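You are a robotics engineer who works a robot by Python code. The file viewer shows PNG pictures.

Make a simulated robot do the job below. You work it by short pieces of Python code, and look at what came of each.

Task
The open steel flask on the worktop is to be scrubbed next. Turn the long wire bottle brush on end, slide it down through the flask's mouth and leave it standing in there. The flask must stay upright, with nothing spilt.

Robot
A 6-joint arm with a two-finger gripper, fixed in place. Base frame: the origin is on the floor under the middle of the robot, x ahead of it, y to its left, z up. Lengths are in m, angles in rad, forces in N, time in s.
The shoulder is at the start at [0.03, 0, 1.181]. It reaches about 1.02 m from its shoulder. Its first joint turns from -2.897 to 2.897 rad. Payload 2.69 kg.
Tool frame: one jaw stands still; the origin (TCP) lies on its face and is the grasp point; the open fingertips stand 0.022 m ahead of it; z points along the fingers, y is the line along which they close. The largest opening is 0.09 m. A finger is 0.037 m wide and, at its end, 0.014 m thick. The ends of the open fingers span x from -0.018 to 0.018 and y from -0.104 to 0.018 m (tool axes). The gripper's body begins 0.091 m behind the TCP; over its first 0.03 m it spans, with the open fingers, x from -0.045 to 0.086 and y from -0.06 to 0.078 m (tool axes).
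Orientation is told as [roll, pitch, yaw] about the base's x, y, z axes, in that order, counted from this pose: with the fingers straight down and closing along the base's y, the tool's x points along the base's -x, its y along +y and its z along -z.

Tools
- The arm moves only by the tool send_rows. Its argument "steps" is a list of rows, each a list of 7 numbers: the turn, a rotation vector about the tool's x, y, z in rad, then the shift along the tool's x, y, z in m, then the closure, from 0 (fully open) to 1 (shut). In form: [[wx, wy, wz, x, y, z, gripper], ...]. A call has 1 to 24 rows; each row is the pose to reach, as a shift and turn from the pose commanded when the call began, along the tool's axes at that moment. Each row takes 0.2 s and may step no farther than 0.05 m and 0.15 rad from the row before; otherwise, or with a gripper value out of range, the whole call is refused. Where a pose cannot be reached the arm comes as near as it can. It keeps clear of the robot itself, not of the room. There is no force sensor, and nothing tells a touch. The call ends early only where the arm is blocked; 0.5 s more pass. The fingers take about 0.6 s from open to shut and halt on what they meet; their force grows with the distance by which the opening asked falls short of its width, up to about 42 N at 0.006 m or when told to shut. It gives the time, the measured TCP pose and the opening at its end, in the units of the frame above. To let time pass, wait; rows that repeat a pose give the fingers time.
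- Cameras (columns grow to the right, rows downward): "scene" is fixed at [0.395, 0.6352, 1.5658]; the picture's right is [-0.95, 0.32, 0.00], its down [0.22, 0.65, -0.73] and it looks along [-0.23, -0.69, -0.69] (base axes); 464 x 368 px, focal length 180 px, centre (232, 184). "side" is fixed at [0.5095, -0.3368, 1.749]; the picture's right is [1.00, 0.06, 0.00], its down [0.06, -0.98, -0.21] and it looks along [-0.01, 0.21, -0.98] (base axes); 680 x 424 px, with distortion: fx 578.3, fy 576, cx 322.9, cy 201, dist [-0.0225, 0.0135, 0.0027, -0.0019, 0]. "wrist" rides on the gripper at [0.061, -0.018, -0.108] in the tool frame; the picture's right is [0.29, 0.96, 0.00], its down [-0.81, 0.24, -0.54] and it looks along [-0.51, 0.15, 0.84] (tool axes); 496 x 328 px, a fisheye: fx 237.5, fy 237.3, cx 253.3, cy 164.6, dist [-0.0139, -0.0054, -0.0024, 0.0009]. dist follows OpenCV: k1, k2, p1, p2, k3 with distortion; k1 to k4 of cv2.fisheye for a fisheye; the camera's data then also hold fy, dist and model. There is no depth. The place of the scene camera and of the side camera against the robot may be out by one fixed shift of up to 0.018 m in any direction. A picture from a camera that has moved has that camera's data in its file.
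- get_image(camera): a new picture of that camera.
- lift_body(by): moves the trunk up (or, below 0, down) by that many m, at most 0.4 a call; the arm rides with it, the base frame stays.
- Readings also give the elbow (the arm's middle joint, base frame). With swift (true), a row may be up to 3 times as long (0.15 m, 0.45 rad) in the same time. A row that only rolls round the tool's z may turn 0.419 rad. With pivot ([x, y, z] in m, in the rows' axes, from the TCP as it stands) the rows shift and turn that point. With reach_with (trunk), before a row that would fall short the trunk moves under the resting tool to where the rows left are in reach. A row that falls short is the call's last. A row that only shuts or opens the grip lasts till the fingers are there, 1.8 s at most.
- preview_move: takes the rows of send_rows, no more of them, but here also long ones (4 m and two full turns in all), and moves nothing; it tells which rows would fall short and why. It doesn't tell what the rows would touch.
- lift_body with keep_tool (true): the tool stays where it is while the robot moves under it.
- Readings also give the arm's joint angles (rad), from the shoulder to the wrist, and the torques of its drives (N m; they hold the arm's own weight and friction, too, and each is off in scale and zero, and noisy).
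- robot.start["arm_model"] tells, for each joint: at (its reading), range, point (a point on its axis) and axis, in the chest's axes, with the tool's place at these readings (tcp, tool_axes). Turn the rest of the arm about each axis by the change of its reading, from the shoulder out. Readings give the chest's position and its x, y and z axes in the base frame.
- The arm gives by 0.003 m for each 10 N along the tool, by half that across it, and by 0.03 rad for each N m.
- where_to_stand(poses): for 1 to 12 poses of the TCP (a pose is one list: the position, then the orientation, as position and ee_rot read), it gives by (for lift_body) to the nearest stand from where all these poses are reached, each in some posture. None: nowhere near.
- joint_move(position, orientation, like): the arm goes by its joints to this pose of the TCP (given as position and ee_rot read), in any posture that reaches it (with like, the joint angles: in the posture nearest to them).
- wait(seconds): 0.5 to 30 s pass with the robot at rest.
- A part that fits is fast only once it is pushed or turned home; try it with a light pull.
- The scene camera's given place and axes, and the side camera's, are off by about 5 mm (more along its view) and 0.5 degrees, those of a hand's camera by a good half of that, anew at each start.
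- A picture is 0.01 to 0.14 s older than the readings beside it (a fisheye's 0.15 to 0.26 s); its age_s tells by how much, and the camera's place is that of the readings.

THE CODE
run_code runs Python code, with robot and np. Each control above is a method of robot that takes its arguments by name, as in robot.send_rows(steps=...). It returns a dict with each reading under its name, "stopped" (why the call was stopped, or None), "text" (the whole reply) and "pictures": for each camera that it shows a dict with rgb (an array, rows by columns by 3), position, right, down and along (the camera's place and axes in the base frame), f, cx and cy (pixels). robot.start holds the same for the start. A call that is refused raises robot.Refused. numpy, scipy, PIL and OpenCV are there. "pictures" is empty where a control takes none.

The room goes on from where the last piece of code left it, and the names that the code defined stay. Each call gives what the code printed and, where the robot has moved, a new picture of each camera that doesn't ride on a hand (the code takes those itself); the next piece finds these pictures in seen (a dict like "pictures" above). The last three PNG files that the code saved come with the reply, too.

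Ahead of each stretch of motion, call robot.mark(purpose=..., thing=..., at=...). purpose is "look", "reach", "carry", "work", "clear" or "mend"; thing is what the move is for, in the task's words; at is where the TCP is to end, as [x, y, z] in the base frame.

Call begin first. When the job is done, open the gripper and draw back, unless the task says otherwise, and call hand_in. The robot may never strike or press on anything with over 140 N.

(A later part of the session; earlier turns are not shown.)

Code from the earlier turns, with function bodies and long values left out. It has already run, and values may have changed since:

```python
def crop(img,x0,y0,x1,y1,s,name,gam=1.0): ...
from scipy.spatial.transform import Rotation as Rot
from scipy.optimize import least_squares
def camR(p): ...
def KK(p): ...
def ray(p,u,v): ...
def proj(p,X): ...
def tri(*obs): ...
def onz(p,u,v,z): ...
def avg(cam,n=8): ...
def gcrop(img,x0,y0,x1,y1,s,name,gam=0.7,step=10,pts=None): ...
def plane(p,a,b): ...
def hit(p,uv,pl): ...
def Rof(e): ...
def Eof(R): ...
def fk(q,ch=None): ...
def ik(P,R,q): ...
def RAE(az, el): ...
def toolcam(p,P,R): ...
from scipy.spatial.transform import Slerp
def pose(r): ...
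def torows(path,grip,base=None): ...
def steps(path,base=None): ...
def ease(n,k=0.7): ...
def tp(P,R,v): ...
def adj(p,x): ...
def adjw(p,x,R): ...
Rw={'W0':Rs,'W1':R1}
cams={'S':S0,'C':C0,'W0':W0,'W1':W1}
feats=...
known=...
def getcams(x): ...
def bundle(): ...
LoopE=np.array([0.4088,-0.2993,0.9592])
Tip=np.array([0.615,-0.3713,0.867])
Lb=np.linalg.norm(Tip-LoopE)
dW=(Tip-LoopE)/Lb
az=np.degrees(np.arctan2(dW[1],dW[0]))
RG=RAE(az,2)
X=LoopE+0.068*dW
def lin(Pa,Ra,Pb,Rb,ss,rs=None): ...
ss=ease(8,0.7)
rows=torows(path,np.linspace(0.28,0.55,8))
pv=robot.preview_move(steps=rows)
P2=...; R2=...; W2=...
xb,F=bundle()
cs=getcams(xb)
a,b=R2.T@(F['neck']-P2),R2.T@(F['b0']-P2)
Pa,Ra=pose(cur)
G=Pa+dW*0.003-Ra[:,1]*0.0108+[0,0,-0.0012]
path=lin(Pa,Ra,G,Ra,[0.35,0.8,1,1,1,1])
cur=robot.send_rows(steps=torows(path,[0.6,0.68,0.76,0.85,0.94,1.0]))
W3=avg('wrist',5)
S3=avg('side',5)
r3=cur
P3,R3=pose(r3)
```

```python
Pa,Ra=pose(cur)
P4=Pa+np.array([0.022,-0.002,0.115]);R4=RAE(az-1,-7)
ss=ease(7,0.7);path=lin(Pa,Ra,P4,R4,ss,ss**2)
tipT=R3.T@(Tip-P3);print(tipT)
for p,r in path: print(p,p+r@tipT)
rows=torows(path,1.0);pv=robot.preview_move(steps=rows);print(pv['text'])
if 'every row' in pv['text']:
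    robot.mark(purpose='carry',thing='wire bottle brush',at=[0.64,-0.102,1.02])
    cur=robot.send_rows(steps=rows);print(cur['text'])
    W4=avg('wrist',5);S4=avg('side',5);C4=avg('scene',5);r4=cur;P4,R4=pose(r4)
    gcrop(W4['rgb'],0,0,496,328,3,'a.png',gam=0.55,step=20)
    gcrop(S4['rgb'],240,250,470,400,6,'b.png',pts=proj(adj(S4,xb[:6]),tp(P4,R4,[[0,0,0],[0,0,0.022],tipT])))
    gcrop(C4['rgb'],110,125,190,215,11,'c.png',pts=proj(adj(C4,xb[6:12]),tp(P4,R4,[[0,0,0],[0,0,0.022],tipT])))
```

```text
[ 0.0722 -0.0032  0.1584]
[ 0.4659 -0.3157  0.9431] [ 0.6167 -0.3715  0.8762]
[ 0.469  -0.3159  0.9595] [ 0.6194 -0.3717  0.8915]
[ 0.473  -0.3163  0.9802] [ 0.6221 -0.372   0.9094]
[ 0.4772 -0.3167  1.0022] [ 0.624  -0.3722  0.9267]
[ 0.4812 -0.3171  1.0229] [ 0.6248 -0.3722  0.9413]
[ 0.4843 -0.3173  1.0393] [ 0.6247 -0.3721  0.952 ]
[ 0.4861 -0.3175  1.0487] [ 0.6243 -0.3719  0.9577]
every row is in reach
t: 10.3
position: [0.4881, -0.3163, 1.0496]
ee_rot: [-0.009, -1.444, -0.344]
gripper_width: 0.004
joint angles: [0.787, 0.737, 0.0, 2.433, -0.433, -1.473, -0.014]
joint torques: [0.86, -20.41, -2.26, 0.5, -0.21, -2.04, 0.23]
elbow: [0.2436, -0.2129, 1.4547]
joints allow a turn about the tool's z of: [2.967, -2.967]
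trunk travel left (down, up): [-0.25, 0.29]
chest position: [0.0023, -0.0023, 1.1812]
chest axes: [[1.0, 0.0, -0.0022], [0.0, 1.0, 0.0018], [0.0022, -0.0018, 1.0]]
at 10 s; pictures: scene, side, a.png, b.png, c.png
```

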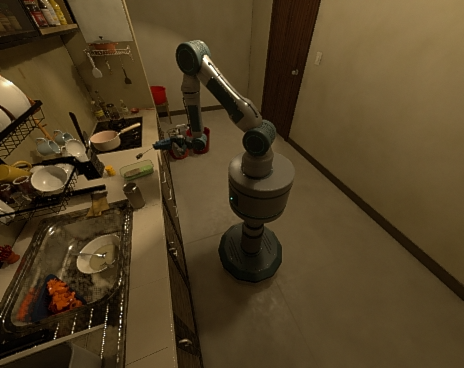

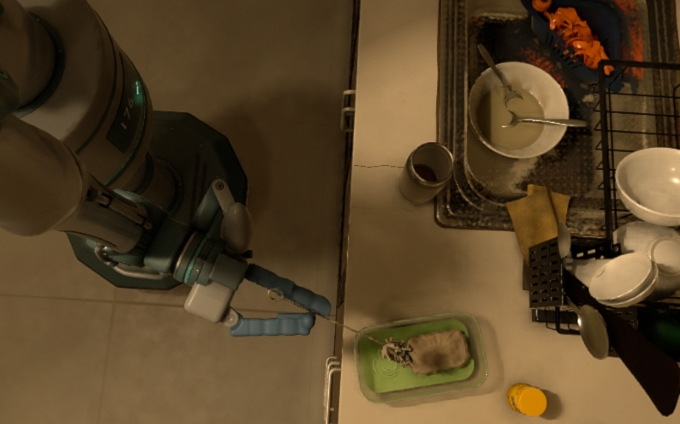

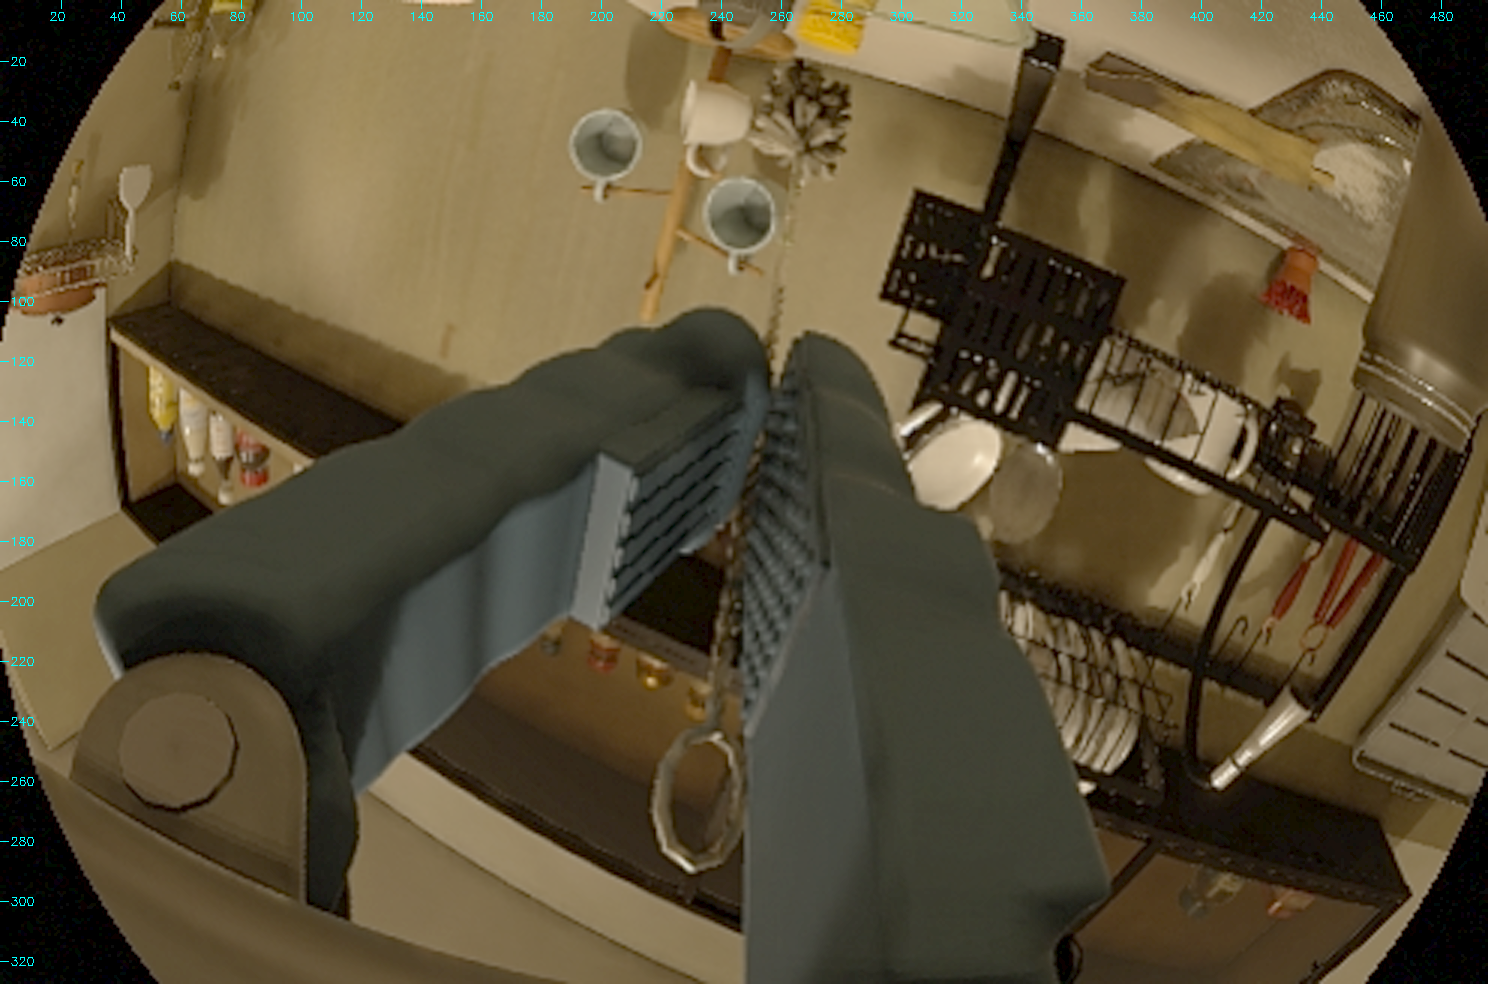

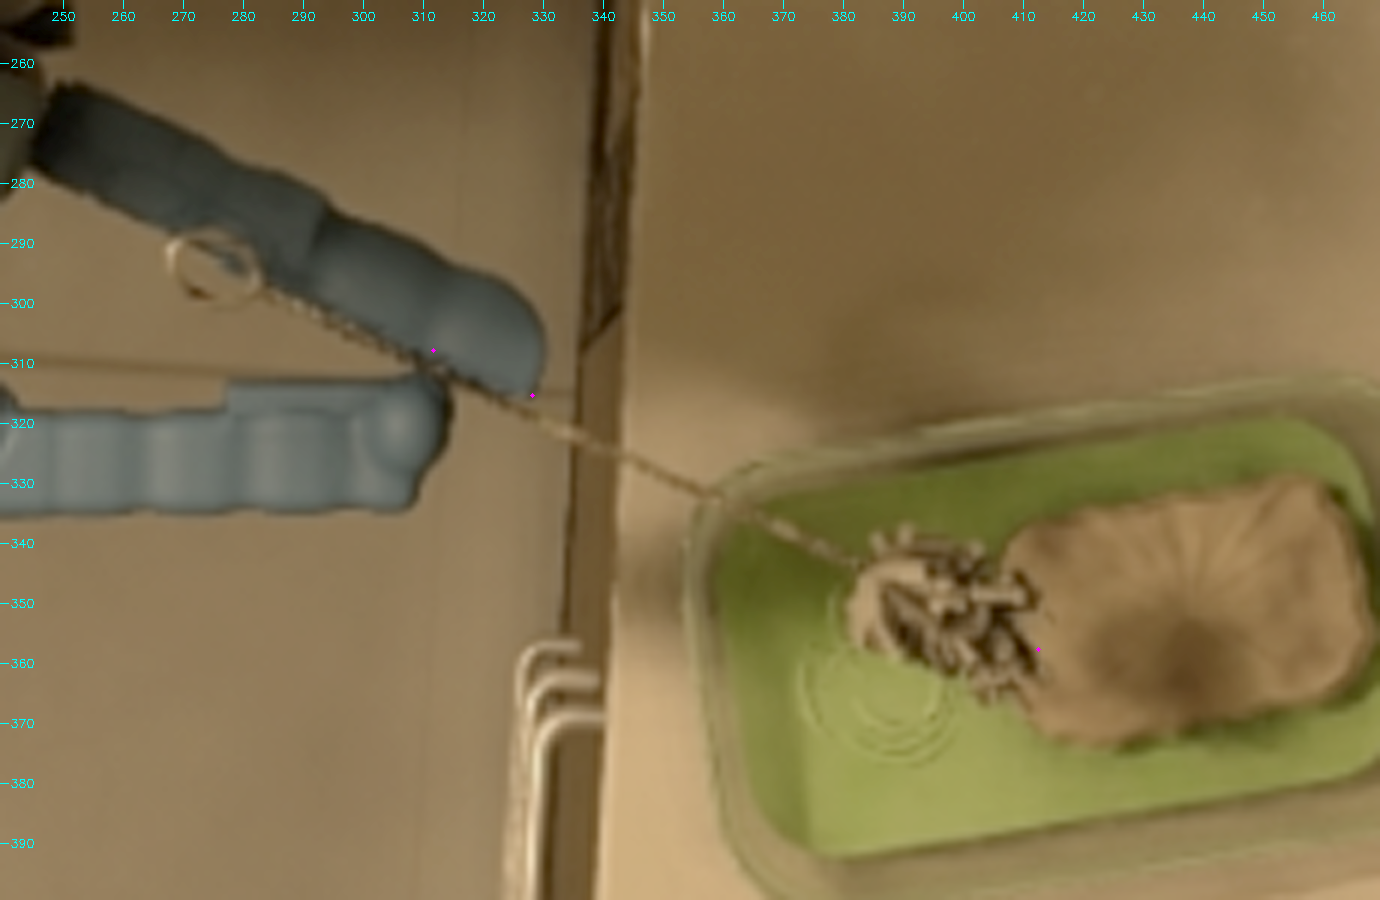

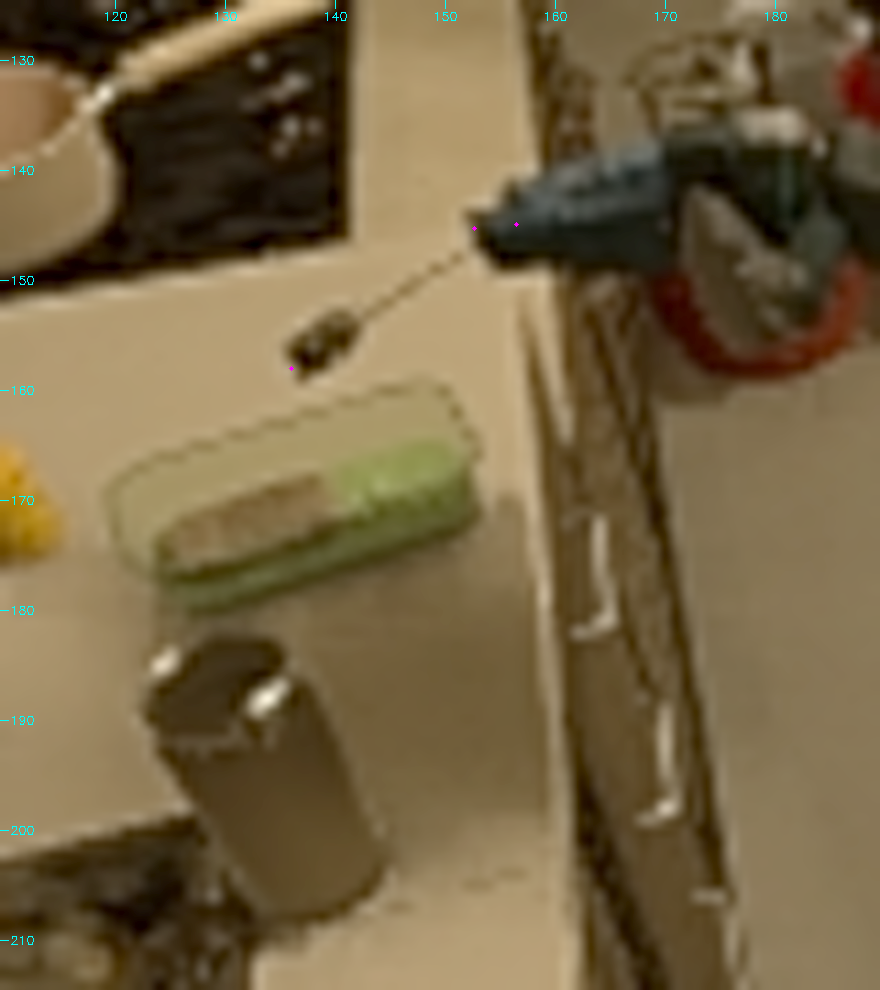

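```python
cams['W4']=W4;Rw['W4']=R4
feats['mouth']['W2']=(420,191.5);feats['mouth']['W4']=(470,138.5)
known.append(('S',(328,316.3),tp(P4,R4,[0,0,0.021])[0]))
known.append(('C',(153,145.5),tp(P4,R4,[0,0.004,0.021])[0]))
feats['tip4']={'S':(410.5,358),'C':(136.5,157.5)}
feats['b04']={'S':(384,345.5),'C':(141.2,154.2),'W4':(266.5,46)}
xb,F=bundle();cs=getcams(xb)
tT=R4.T@(F['tip4']-P4);bT=R4.T@(F['b04']-P4);print(tT,bT)
grip=np.array([-0.002,-0.002,0]);tipT=0.5*(tT+tipT);dT=(tipT-grip)/np.linalg.norm(tipT-grip);print(tipT,dT,(bT-grip)/np.linalg.norm(bT-grip))
M=F['mouth']
def upright(azd,dT):
    R=RAE(azd,-65);v=R@dT;ax=np.cross(v,[0,0,-1.]);return Rot.from_rotvec(ax/np.linalg.norm(ax)*np.arcsin(np.linalg.norm(ax))).as_matrix()@R
RU=upright(-10,dT);P5=M+[0,0,0.028]-RU@tipT
qa=np.array(cur['joint angles']);q5=ik(P5,RU,[0.16,0.35,0,1.8,0,0.5,0]);print(P5,q5,ik(P5-[0,0,0.16],RU,q5))
Pa,Ra=pose(cur);e=Pa-fk(qa)[0]
path=[]
for s in ease(14,0.6):
    p,r=fk(qa+(q5-qa)*s);p=p+e*(1-s);path.append((p,r));t=p+r@tipT;print(p,t,np.linalg.norm((t-M)[:2]).round(3))
print(steps(path))
```

```text
[[-0.0069 -0.0002  0.0127]
 [ 0.002  -0.0007  0.0025]
 [-0.0125  0.0018  0.0123]
 [ 0.0037 -0.0008 -0.0077]
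 [-0.0012 -0.0016  0.0049]
 [-0.004   0.0031 -0.0005]
 [-0.0086  0.0007  0.0111]]
[-0.4 -0.8 -0.5 -1.3 -0.8  0.1  0.5 -0.2  0.3 -0.3 -0.6  0.1 -1.6 -0.5 -0.4 -0.5  0.6  0.1 -0.5  0.6  0.7  1.7 -1.  -0.1  0.8  1.   0.9  0.1 -1.2
 -0.1  1.6 -0.7  0.4  0.4  0.3  0.2  0.7 -0.9  0.9 -0.1 -0.3 -0.1  0.1 -0.3 -0.1 -0.  -0.   0.  -0.1  0.   0.1  0.7  1.1 -0.4  0.5  0.1  0.3  0.3
 -0.2  1.1  0.5  0.4  0.3 -0.2 -0.5 -0.7 -0.5  0.1  0.4 -0.2  0.3  0.3 -0.1  0.4 -0.8  0.2  0.2  0.5 -0.1 -1.1 -0.4 -0.5  1.6 -0.8  0.6 -0.1 -0.9
  0.1  1.1]
{'mouth': array([ 0.6406, -0.1008,  0.9781]), 'yellow': array([ 0.8095, -0.4225,  0.8945]), 'sponge': array([ 0.6774, -0.3644,  0.8681]), 'b0': array([ 0.5707, -0.3532,  0.8888]), 'loop': array([ 0.4089, -0.2969,  0.9565]), 'neck': array([ 0.4276, -0.3034,  0.9519]), 'tip4': array([ 0.6234, -0.371 ,  0.96  ]), 'b04': array([ 0.5847, -0.3571,  0.9856])}
[ 0.0704 -0.0044  0.156 ] [ 0.0503 -0.0049  0.112 ]
[ 0.0713 -0.0038  0.1572] [ 0.4227 -0.0106  0.9062] [ 0.4228 -0.0233  0.9059]
[ 0.6392 -0.0985  1.1788] [0.1564 0.3385 0.     1.7582 0.0034 0.6084 0.018 ] [0.1563 0.562  0.     1.9    0.0082 0.243  0.0128]
[ 0.5004 -0.3168  1.0457] [ 0.6335 -0.3704  0.9496] 0.27
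[ 0.5173 -0.3168  1.0415] [ 0.6447 -0.3694  0.9374] 0.269
[ 0.5372 -0.3158  1.0384] [ 0.657  -0.3671  0.9251] 0.267
[ 0.5588 -0.3124  1.0377] [ 0.6691 -0.3624  0.9146] 0.263
[ 0.5806 -0.3057  1.0405] [ 0.68   -0.3539  0.9078] 0.256
[ 0.6011 -0.2943  1.0474] [ 0.6885 -0.34    0.9057] 0.244
[ 0.6192 -0.2776  1.0585] [ 0.6939 -0.3195  0.9086] 0.225
[ 0.6336 -0.2554  1.0734] [ 0.6955 -0.2924  0.9164] 0.199
[ 0.6437 -0.2287  1.0911] [ 0.6928 -0.2595  0.9285] 0.167
[ 0.6491 -0.1989  1.1108] [ 0.686  -0.223   0.9438] 0.13
[ 0.6501 -0.1685  1.1309] [ 0.6757 -0.1858  0.961 ] 0.092
[ 0.6477 -0.14    1.15  ] [ 0.6633 -0.151   0.9784] 0.055
[ 0.6435 -0.1159  1.1665] [ 0.6508 -0.1218  0.9941] 0.023
[ 0.6392 -0.0985  1.1788] [ 0.6406 -0.1008  1.0061] 0.0
(np.float64(0.036483823309756906), 0.09047024271432556)
at 10 s; pictures: none, as the robot has not moved
```

```python
T0=Pa+Ra@tipT;T1=M+[0,0,0.028]
def bez(pts,s):
    pts=[np.array(p,float) for p in pts]
    while len(pts)>1: pts=[a+(b-a)*s for a,b in zip(pts[:-1],pts[1:])]
    return pts[0]
ctrl=[T0,T0+[0.012,0.03,0.07],T1+[0,-0.05,0.045],T1]
path=[];q=qa.copy()
for s in ease(14,0.7):
    tgt=bez(ctrl,s);qw=qa+(q5-qa)*s
    def f(x):
        qq=qw.copy();qq[[0,1,3]]=x;p,r=fk(qq);return p+e*(1-s)+r@tipT-tgt
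    qq=qw.copy();qq[[0,1,3]]=least_squares(f,qw[[0,1,3]]).x
    p,r=fk(qq);p=p+e*(1-s);path.append((p,r));print(qq,p,p+r@tipT,np.degrees(np.arccos(-(r@dT)[2])).round(1))
print(steps(path))
rows=torows(path,1.0);pv=robot.preview_move(steps=rows);print(pv['text'])
```

```text
[ 0.7704  0.6853  0.      2.4432 -0.4192 -1.4072 -0.013 ] [ 0.4918 -0.3127  1.0597] [ 0.6257 -0.3675  0.9655] 56.3
[ 0.7408  0.6065  0.      2.4552 -0.3974 -1.3031 -0.0114] [ 0.4978 -0.3056  1.0752] [ 0.6274 -0.3604  0.9751] 53.9
[ 0.6969  0.5105  0.      2.4644 -0.3689 -1.1672 -0.0093] [ 0.5055 -0.2937  1.0939] [ 0.6294 -0.3481  0.9867] 50.9
[ 0.6384  0.4074  0.      2.4658 -0.335  -1.0058 -0.0068] [ 0.5144 -0.2765  1.1138] [ 0.6315 -0.3298  0.9987] 47.5
[ 0.5675  0.3076  0.      2.4546 -0.2972 -0.8252 -0.0041] [ 0.5243 -0.2542  1.1334] [ 0.6336 -0.3053  1.0098] 43.6
[ 0.4882  0.2215  0.      2.4263 -0.2566 -0.632  -0.0011] [ 0.535  -0.2283  1.1512] [ 0.6355 -0.2758  1.0191] 39.3
[ 0.407   0.1582  0.      2.3776 -0.2148 -0.4323  0.002 ] [ 0.5468 -0.2006  1.1665] [ 0.6371 -0.2433  1.0257] 34.6
[ 0.3309  0.1246  0.      2.3071 -0.1729 -0.2327  0.005 ] [ 0.5599 -0.1735  1.1784] [ 0.6384 -0.2102  1.029 ] 29.3
[ 0.2663  0.1228  0.      2.2168 -0.1324 -0.0394  0.008 ] [ 0.5746 -0.1491  1.1864] [ 0.6393 -0.1791  1.0292] 23.7
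[ 0.2173  0.1495  0.      2.1125 -0.0945  0.1411  0.0108] [ 0.5903 -0.1291  1.1902] [ 0.64   -0.1522  1.0265] 17.7
[ 0.1848  0.1961  0.      2.0034 -0.0607  0.3025  0.0133] [ 0.606  -0.1145  1.1901] [ 0.6403 -0.1309  1.0217] 12.0
[ 0.1665  0.251   0.      1.9004 -0.0322  0.4385  0.0153] [ 0.6203 -0.1052  1.187 ] [ 0.6405 -0.1156  1.0158] 6.8
[ 0.1586  0.3022  0.      1.8151 -0.0104  0.5425  0.0169] [ 0.6318 -0.1004  1.1825] [ 0.6406 -0.1059  1.0102] 2.7
[0.1564 0.3385 0.     1.7582 0.0034 0.6084 0.018 ] [ 0.6392 -0.0985  1.1788] [ 0.6406 -0.1008  1.0061] 0.0
(np.float64(0.033713351120888385), 0.10331729041206024)
every row is in reach
at 10 s; pictures: scene, side
```

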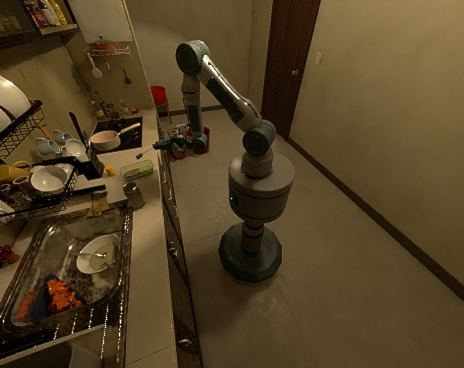

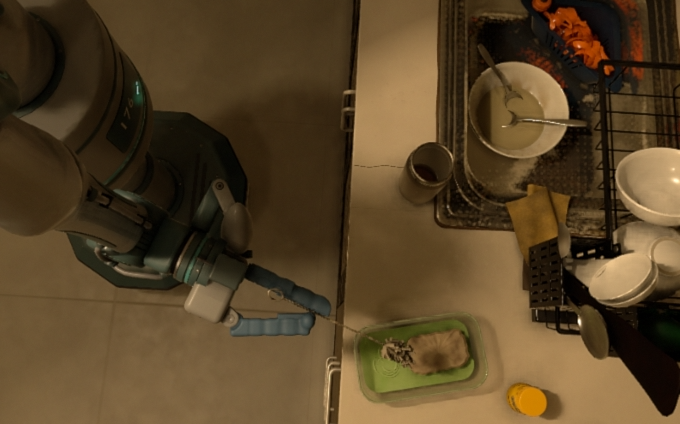

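```python
robot.mark(purpose='carry',thing='wire bottle brush',at=[0.639,-0.099,1.025])
cur=robot.send_rows(steps=rows);print(cur['text'])
W5=avg('wrist',5);S5=avg('side',5);C5=avg('scene',5);r5=cur;P5,R5=pose(r5)
ring=[M+0.029*np.array([np.cos(t),np.sin(t),0]) for t in np.linspace(0,6.28,16)]
print(P5+R5@tipT,R5@dT)
gcrop(W5['rgb'],180,0,360,150,7,'a.png',gam=0.55,step=10,pts=proj(adjw(W5,xb[12:18],R5),ring+[P5+R5@tipT]))
gcrop(S5['rgb'],370,60,510,220,7,'b.png',pts=proj(adj(S5,xb[:6]),tp(P5,R5,[[0,0,0],[0,0,0.022],tipT])))
gcrop(C5['rgb'],90,125,170,215,11,'c.png',pts=proj(adj(C5,xb[6:12]),tp(P5,R5,[[0,0,0],[0,0,0.022],tipT])))
```

```text
t: 13.6
position: [0.6371, -0.0975, 1.1781]
ee_rot: [0.012, -0.436, -0.181]
gripper_width: 0.004
joint angles: [0.162, 0.332, 0.0, 1.775, 0.012, 0.595, 0.007]
joint torques: [0.64, -20.24, -1.93, -7.26, -0.31, -0.97, 0.3]
elbow: [0.1987, -0.0253, 1.5547]
joints allow a turn about the tool's z of: [2.967, -2.967]
trunk travel left (down, up): [-0.25, 0.29]
chest position: [0.0036, 0.0, 1.181]
chest axes: [[1.0, 0.0, -0.0029], [0.0, 1.0, 0.0005], [0.0029, -0.0005, 1.0]]
[ 0.6385 -0.0997  1.0054] [-0.0003  0.0004 -1.    ]
at 14 s; pictures: scene, side, a.png, b.png, c.png
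```

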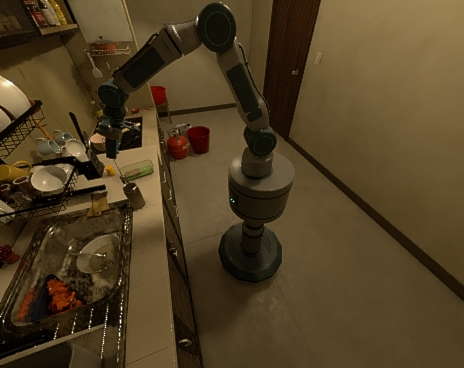

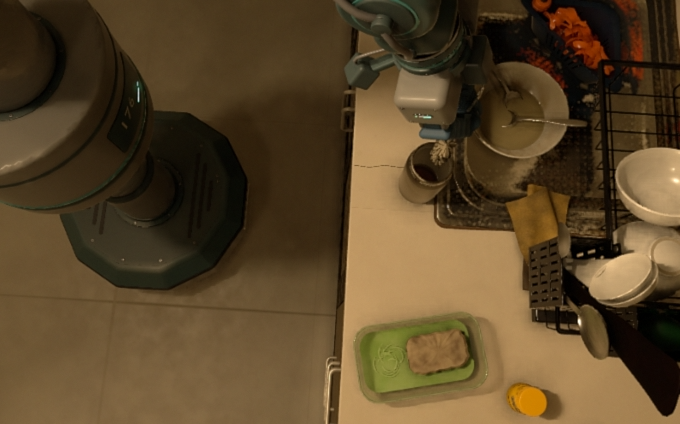

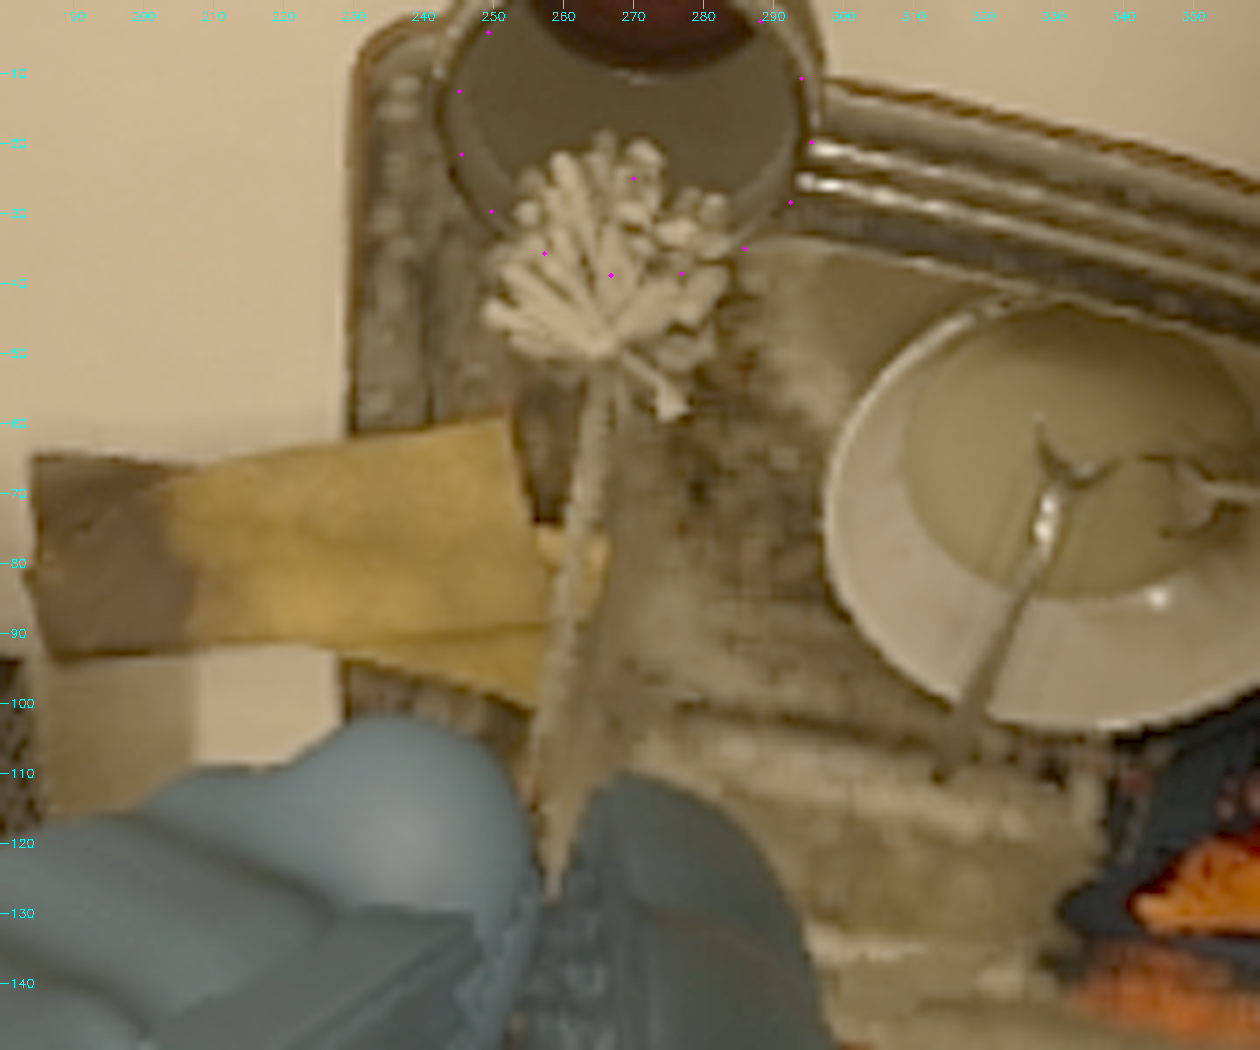

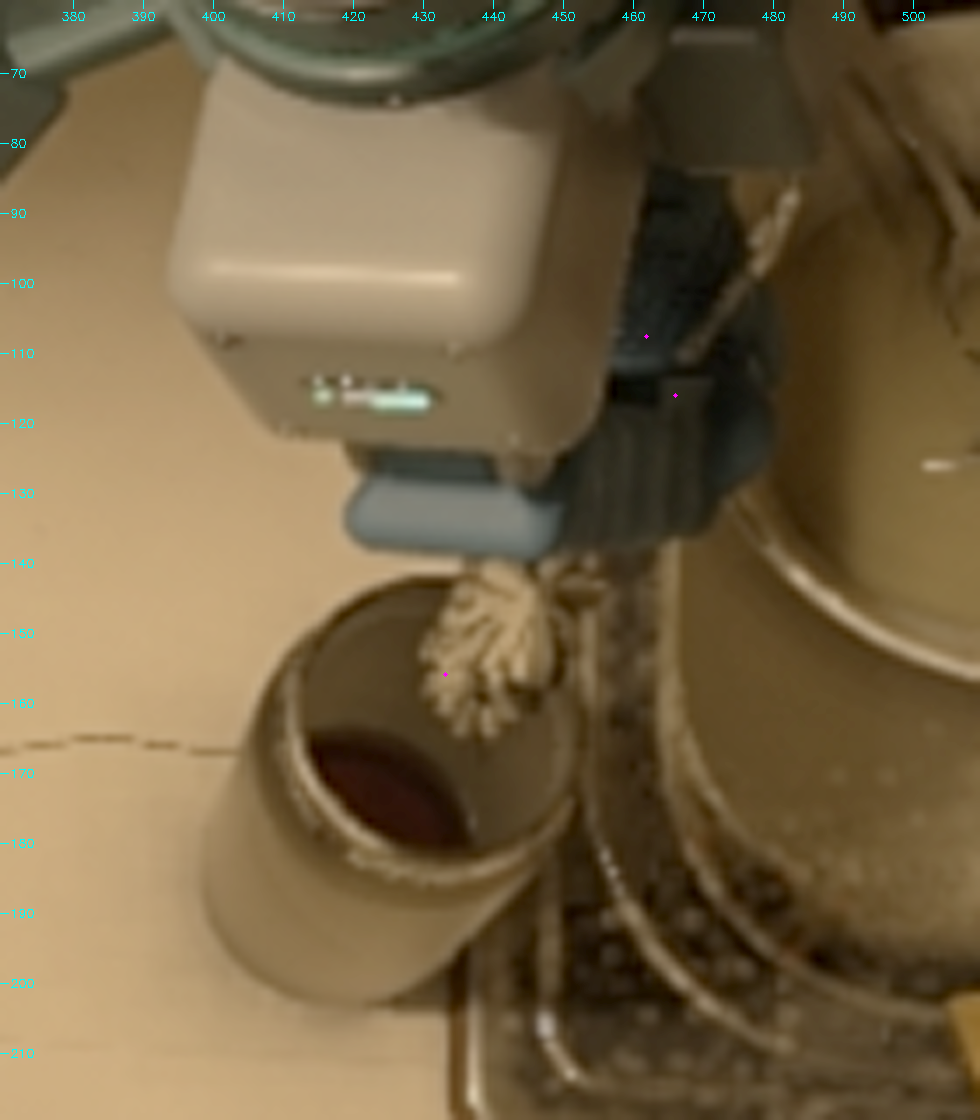

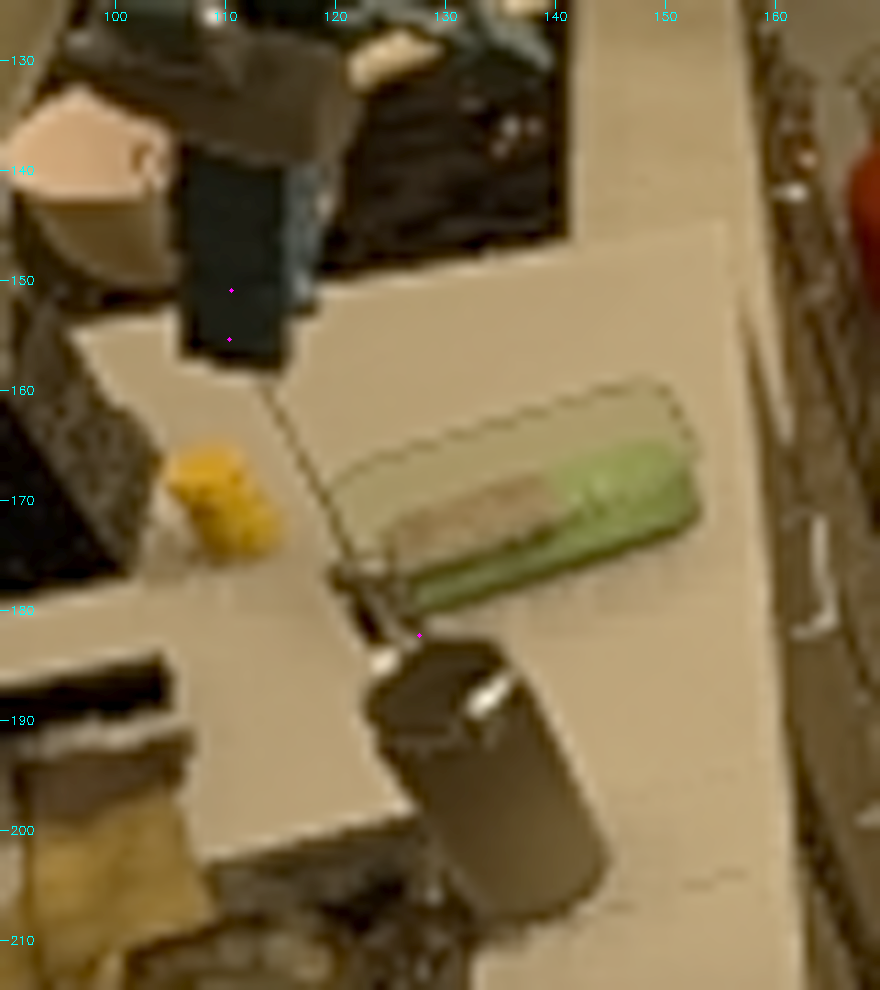

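```python
cW=adjw(W5,xb[12:18],R5);cS=adj(S5,xb[:6]);cC=adj(C5,xb[6:12])
print('mouth',tri((cW,268.5,15.5),(cS,431.5,163),(cC,129.8,187.3)),tri((cW,268.5,15.5),(cS,431.5,163)))
print('tip',tri((cW,268.5,30),(cS,438.5,156),(cC,126.2,182)),tri((cW,268.5,30),(cS,438.5,156)))
print('b0',tri((cW,265.5,48.5),(cC,122,177)))
pw=plane(cW,(265,53),(258,120))
for uv in[(113.3,159.5),(119.2,169.8),(121.3,174.3)]: print('wire',hit(cC,uv,pw))
print('base',tri((cS,419,183),(cC,137.5,203.3),(cs['W1'],434,71),(cs['W2'],467,109)))
def circ(c,r,n=24): return [np.array(c)+r*np.array([np.cos(t),np.sin(t),0]) for t in np.linspace(0,2*np.pi,n)]
tipW=tri((cW,268.5,30),(cS,438.5,156),(cC,126.2,182))[0]
pts=circ(tipW,0.014)+circ(tipW+[0,0,0.045],0.014)
gcrop(W5['rgb'],230,0,310,80,11,'a.png',pts=proj(cW,pts))
gcrop(S5['rgb'],395,125,475,210,11,'b.png',pts=proj(cS,pts+circ([M[0],M[1],0.842],0.032)))
gcrop(W2['rgb'],390,80,496,215,7,'c.png',pts=proj(cs['W2'],circ(M,0.029)+circ([M[0],M[1],0.842],0.032)))
```

```text
mouth (array([ 0.6412, -0.1015,  0.972 ]), [np.float64(0.0018), np.float64(0.0017), np.float64(0.0002)]) (array([ 0.6403, -0.102 ,  0.9752]), [np.float64(0.0017), np.float64(0.0017)])
tip (array([ 0.6442, -0.1005,  1.0079]), [np.float64(0.0004), np.float64(0.001), np.float64(0.0006)]) (array([ 0.6451, -0.1001,  1.0061]), [np.float64(0.0006), np.float64(0.0006)])
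b0 (array([ 0.6493, -0.1008,  1.0405]), [np.float64(0.0004), np.float64(0.0004)])
wire [ 0.6444 -0.0992  1.1368]
wire [ 0.6443 -0.1002  1.0812]
wire [ 0.6459 -0.1007  1.0555]
base (array([ 0.6445, -0.1014,  0.8486]), [np.float64(0.0029), np.float64(0.0058), np.float64(0.0056), np.float64(0.0011)])
at 14 s; pictures: a.png, b.png, c.png
```

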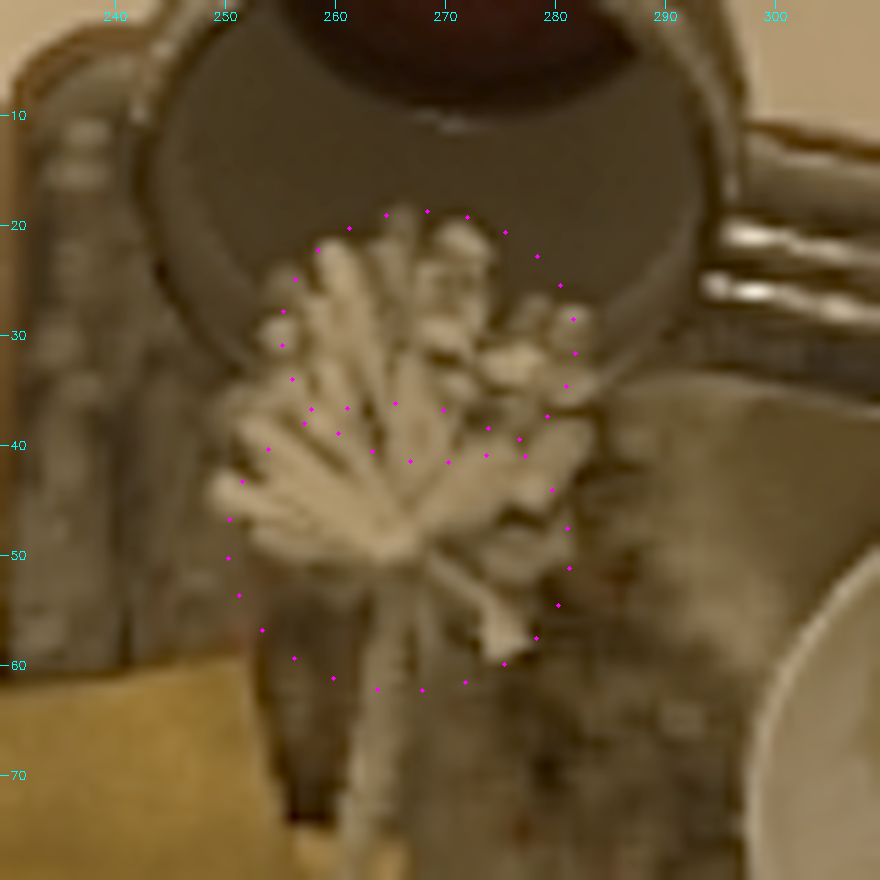

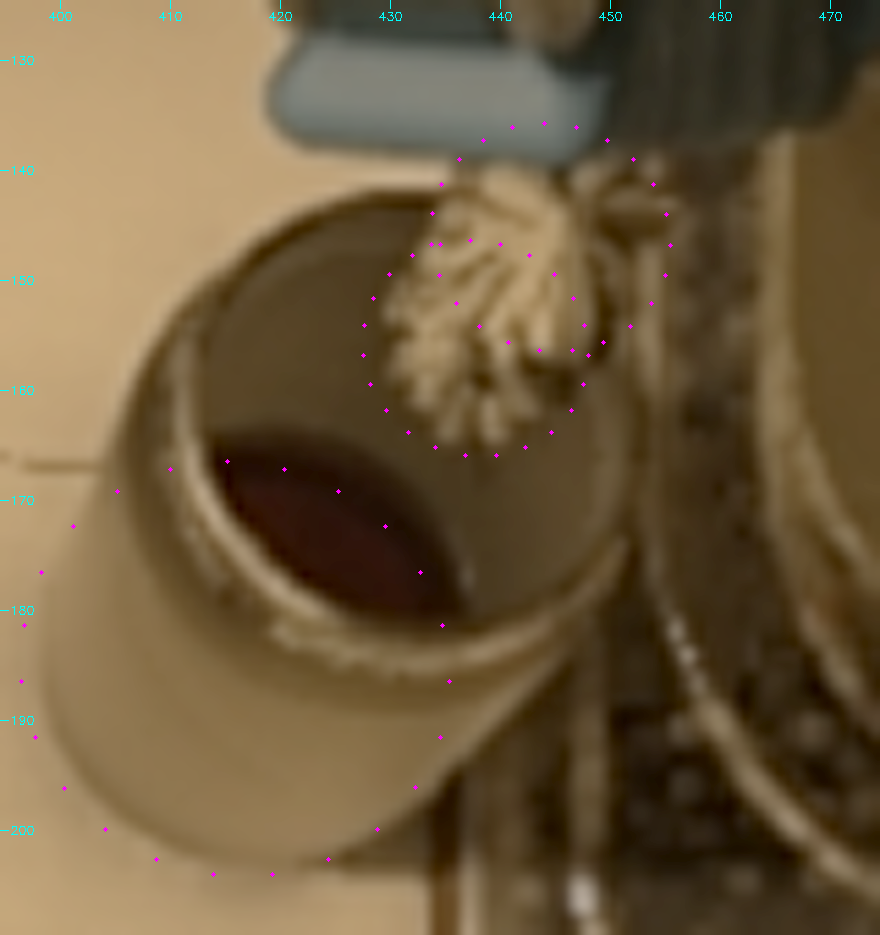

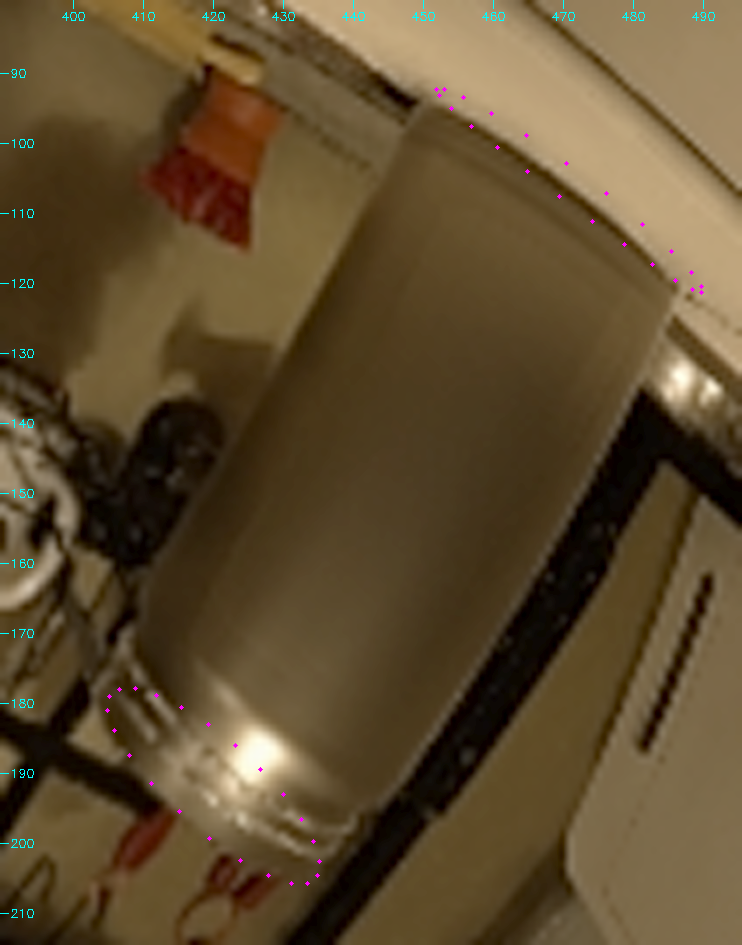

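```python
Pa,Ra=pose(cur)
sh=np.array([-0.0038,-0.0013,0]);dz=0.149
path=[(Pa+sh*min(1,s/0.12)-np.array([0,0,dz*s]),Ra) for s in ease(12,0.85)]
rows=torows(path,1.0);pv=robot.preview_move(steps=rows);print(pv['text'])
if 'every row' in pv['text']:
    robot.mark(purpose='carry',thing='wire bottle brush',at=[float(v) for v in path[-1][0]])
    cur=robot.send_rows(steps=rows);print(cur['text'],path[-1][0])
    W6=avg('wrist',5);S6=avg('side',5);C6=avg('scene',5);r6=cur;P6,R6=pose(r6)
    gcrop(W6['rgb'],0,0,496,328,3,'a.png',gam=0.55,step=20)
    gcrop(S6['rgb'],370,90,510,220,7,'b.png',pts=proj(cS,circ([M[0],M[1],0.842],0.032)))
    gcrop(C6['rgb'],90,135,170,215,11,'c.png')
```

```text
every row is in reach
t: 16.4
position: [0.6352, -0.1011, 1.0286]
ee_rot: [0.014, -0.438, -0.179]
gripper_width: 0.004
joint angles: [0.168, 0.536, 0.0, 1.918, 0.033, 0.246, -0.021]
joint torques: [0.93, -23.29, -2.04, -5.01, -0.22, -0.91, 0.2]
elbow: [0.2698, -0.0417, 1.5105]
joints allow a turn about the tool's z of: [2.967, -2.967]
trunk travel left (down, up): [-0.25, 0.29]
chest position: [0.004, 0.0, 1.181]
chest axes: [[1.0, 0.0, -0.0033], [0.0, 1.0, 0.0005], [0.0033, -0.0005, 1.0]] [ 0.6333 -0.0988  1.0291]
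at 16 s; pictures: scene, side, a.png, b.png, c.png
```

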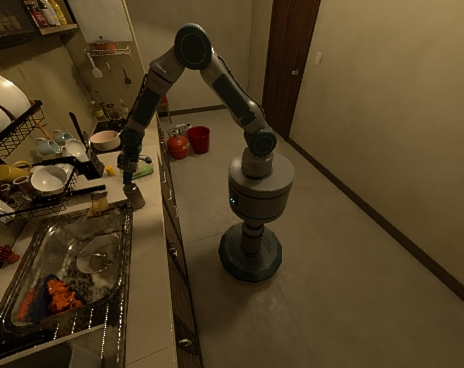

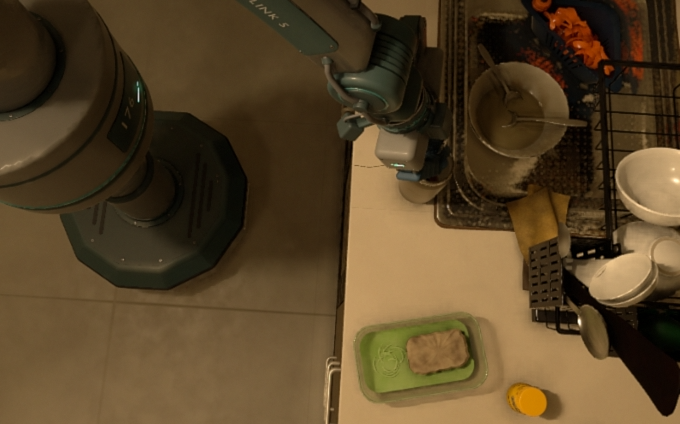

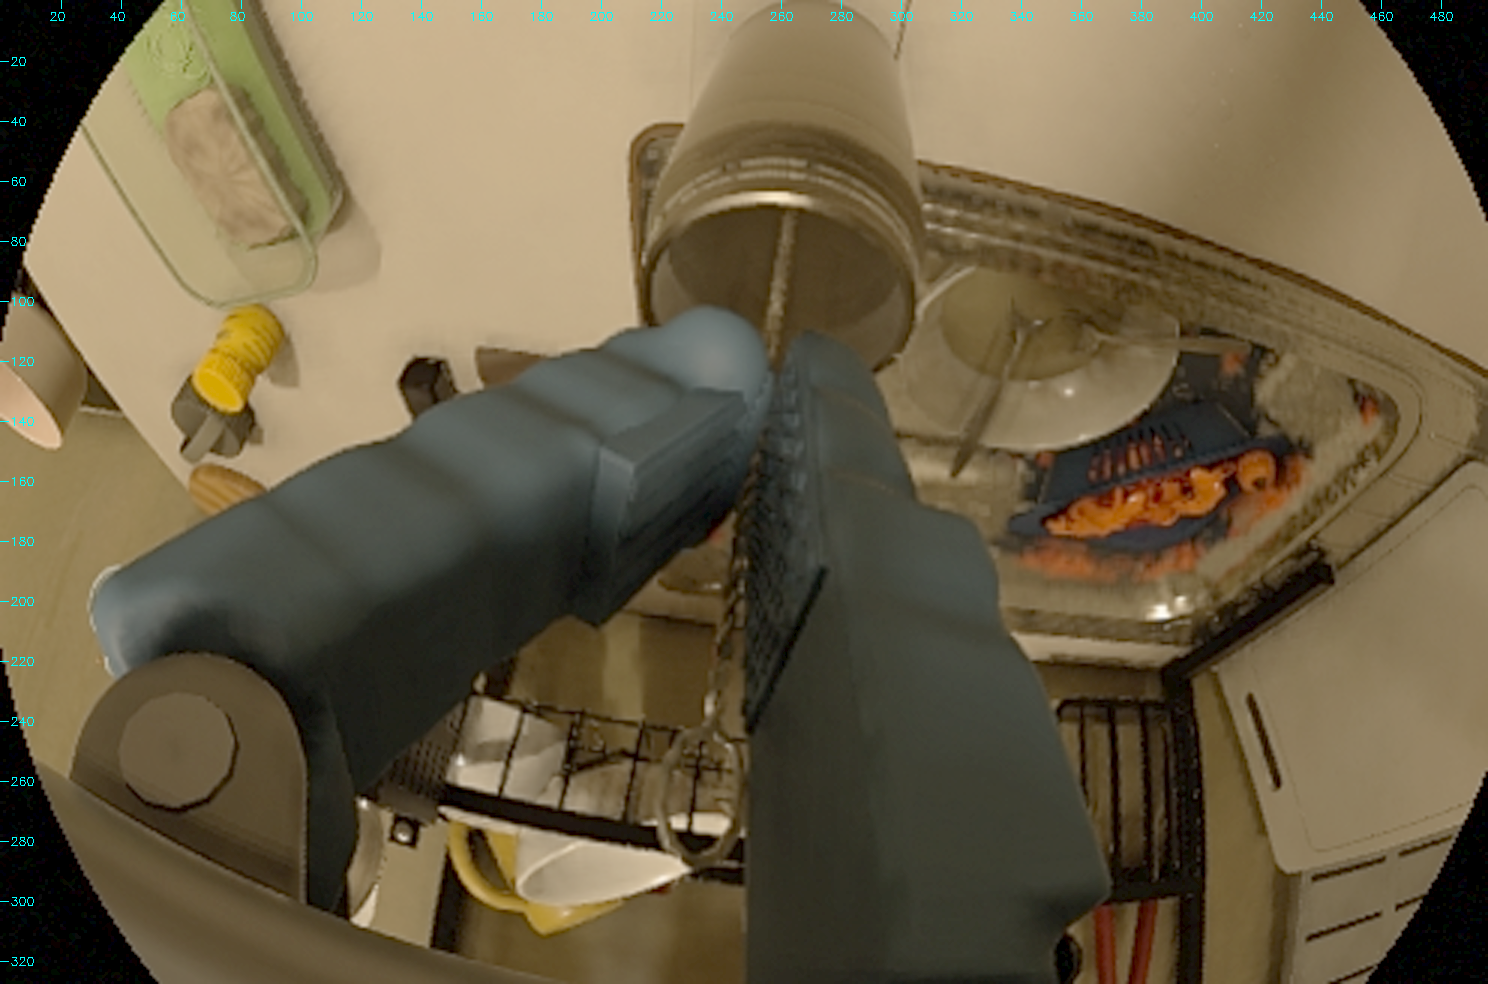

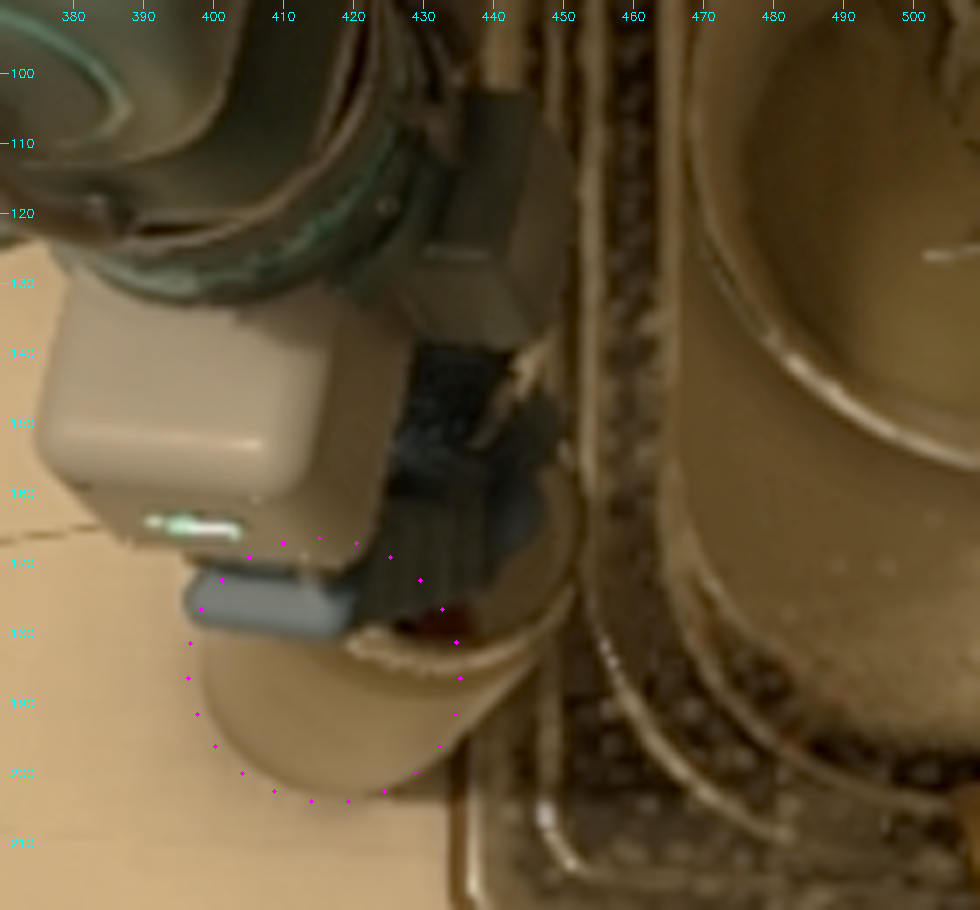

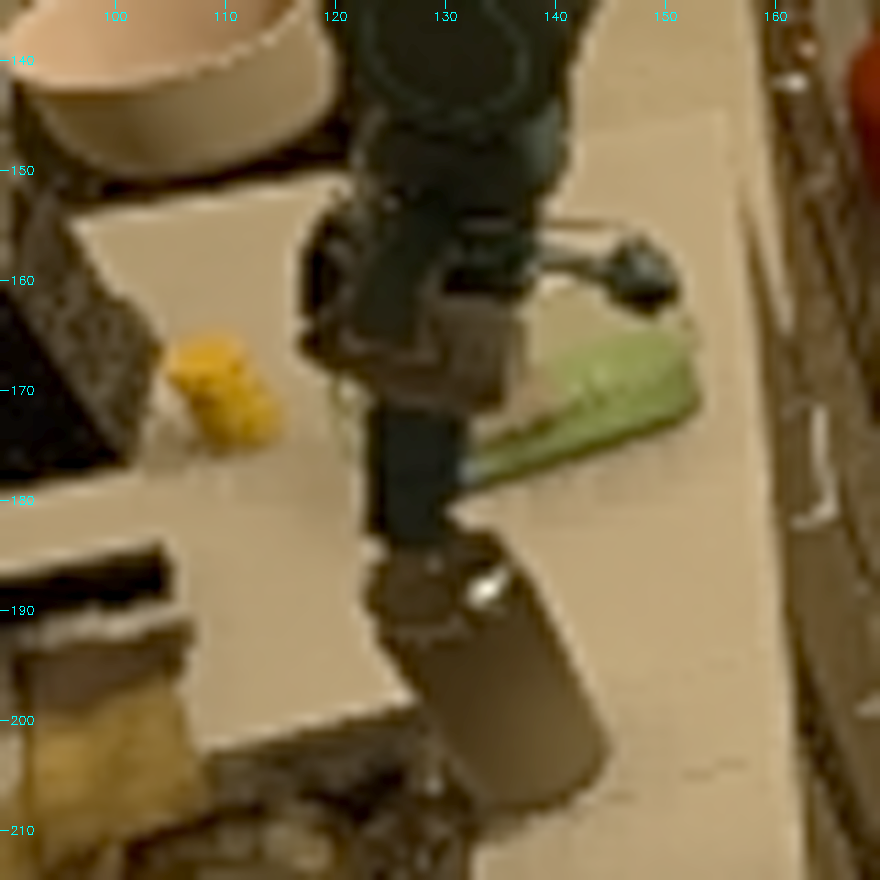

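```python
Pa,Ra=pose(cur)
robot.mark(purpose='carry',thing='wire bottle brush',at=[float(v) for v in Pa-[0,0,0.005]])
cur=robot.send_rows(steps=torows([(Pa-[0,0,0.003],Ra),(Pa-[0,0,0.005],Ra)],1.0));print(cur['text'])
Pa,Ra=pose(cur)
robot.mark(purpose='clear',thing='wire bottle brush',at=[float(v) for v in Pa])
cur=robot.send_rows(steps=torows([(Pa,Ra)]*4,[0.85,0.6,0.3,0.0]));print(cur['text'])
W7=avg('wrist',5);S7=avg('side',5);C7=avg('scene',5);r7=cur;P7,R7=pose(r7)
gcrop(W7['rgb'],0,0,496,328,3,'a.png',gam=0.55,step=20)
gcrop(S7['rgb'],370,100,510,230,7,'b.png',pts=proj(cS,circ([M[0],M[1],0.842],0.032)))
gcrop(C7['rgb'],90,135,170,215,11,'c.png')
```

```text
t: 16.9
position: [0.6362, -0.0999, 1.0268]
ee_rot: [0.014, -0.438, -0.179]
gripper_width: 0.004
joint angles: [0.168, 0.541, 0.0, 1.918, 0.035, 0.243, -0.023]
joint torques: [0.77, -19.51, -2.14, -3.41, -0.26, -0.8, 0.26]
elbow: [0.2683, -0.0431, 1.5086]
joints allow a turn about the tool's z of: [2.967, -2.967]
trunk travel left (down, up): [-0.25, 0.29]
chest position: [0.0035, 0.0001, 1.1811]
chest axes: [[1.0, 0.0, -0.0028], [0.0, 1.0, 0.0004], [0.0028, -0.0004, 1.0]]
t: 18.9
position: [0.635, -0.1008, 1.0234]
ee_rot: [0.004, -0.44, -0.176]
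gripper_width: 0.0898
joint angles: [0.164, 0.543, 0.0, 1.923, -0.005, 0.232, 0.017]
joint torques: [0.9, -22.55, -2.29, -4.68, -0.26, -1.0, 0.24]
elbow: [0.2694, -0.0423, 1.5072]
joints allow a turn about the tool's z of: [2.967, -2.967]
trunk travel left (down, up): [-0.25, 0.29]
chest position: [0.0039, 0.0001, 1.181]
chest axes: [[1.0, 0.0, -0.0031], [0.0, 1.0, 0.0005], [0.0031, -0.0005, 1.0]]
at 19 s; pictures: scene, side, a.png, b.png, c.png
```

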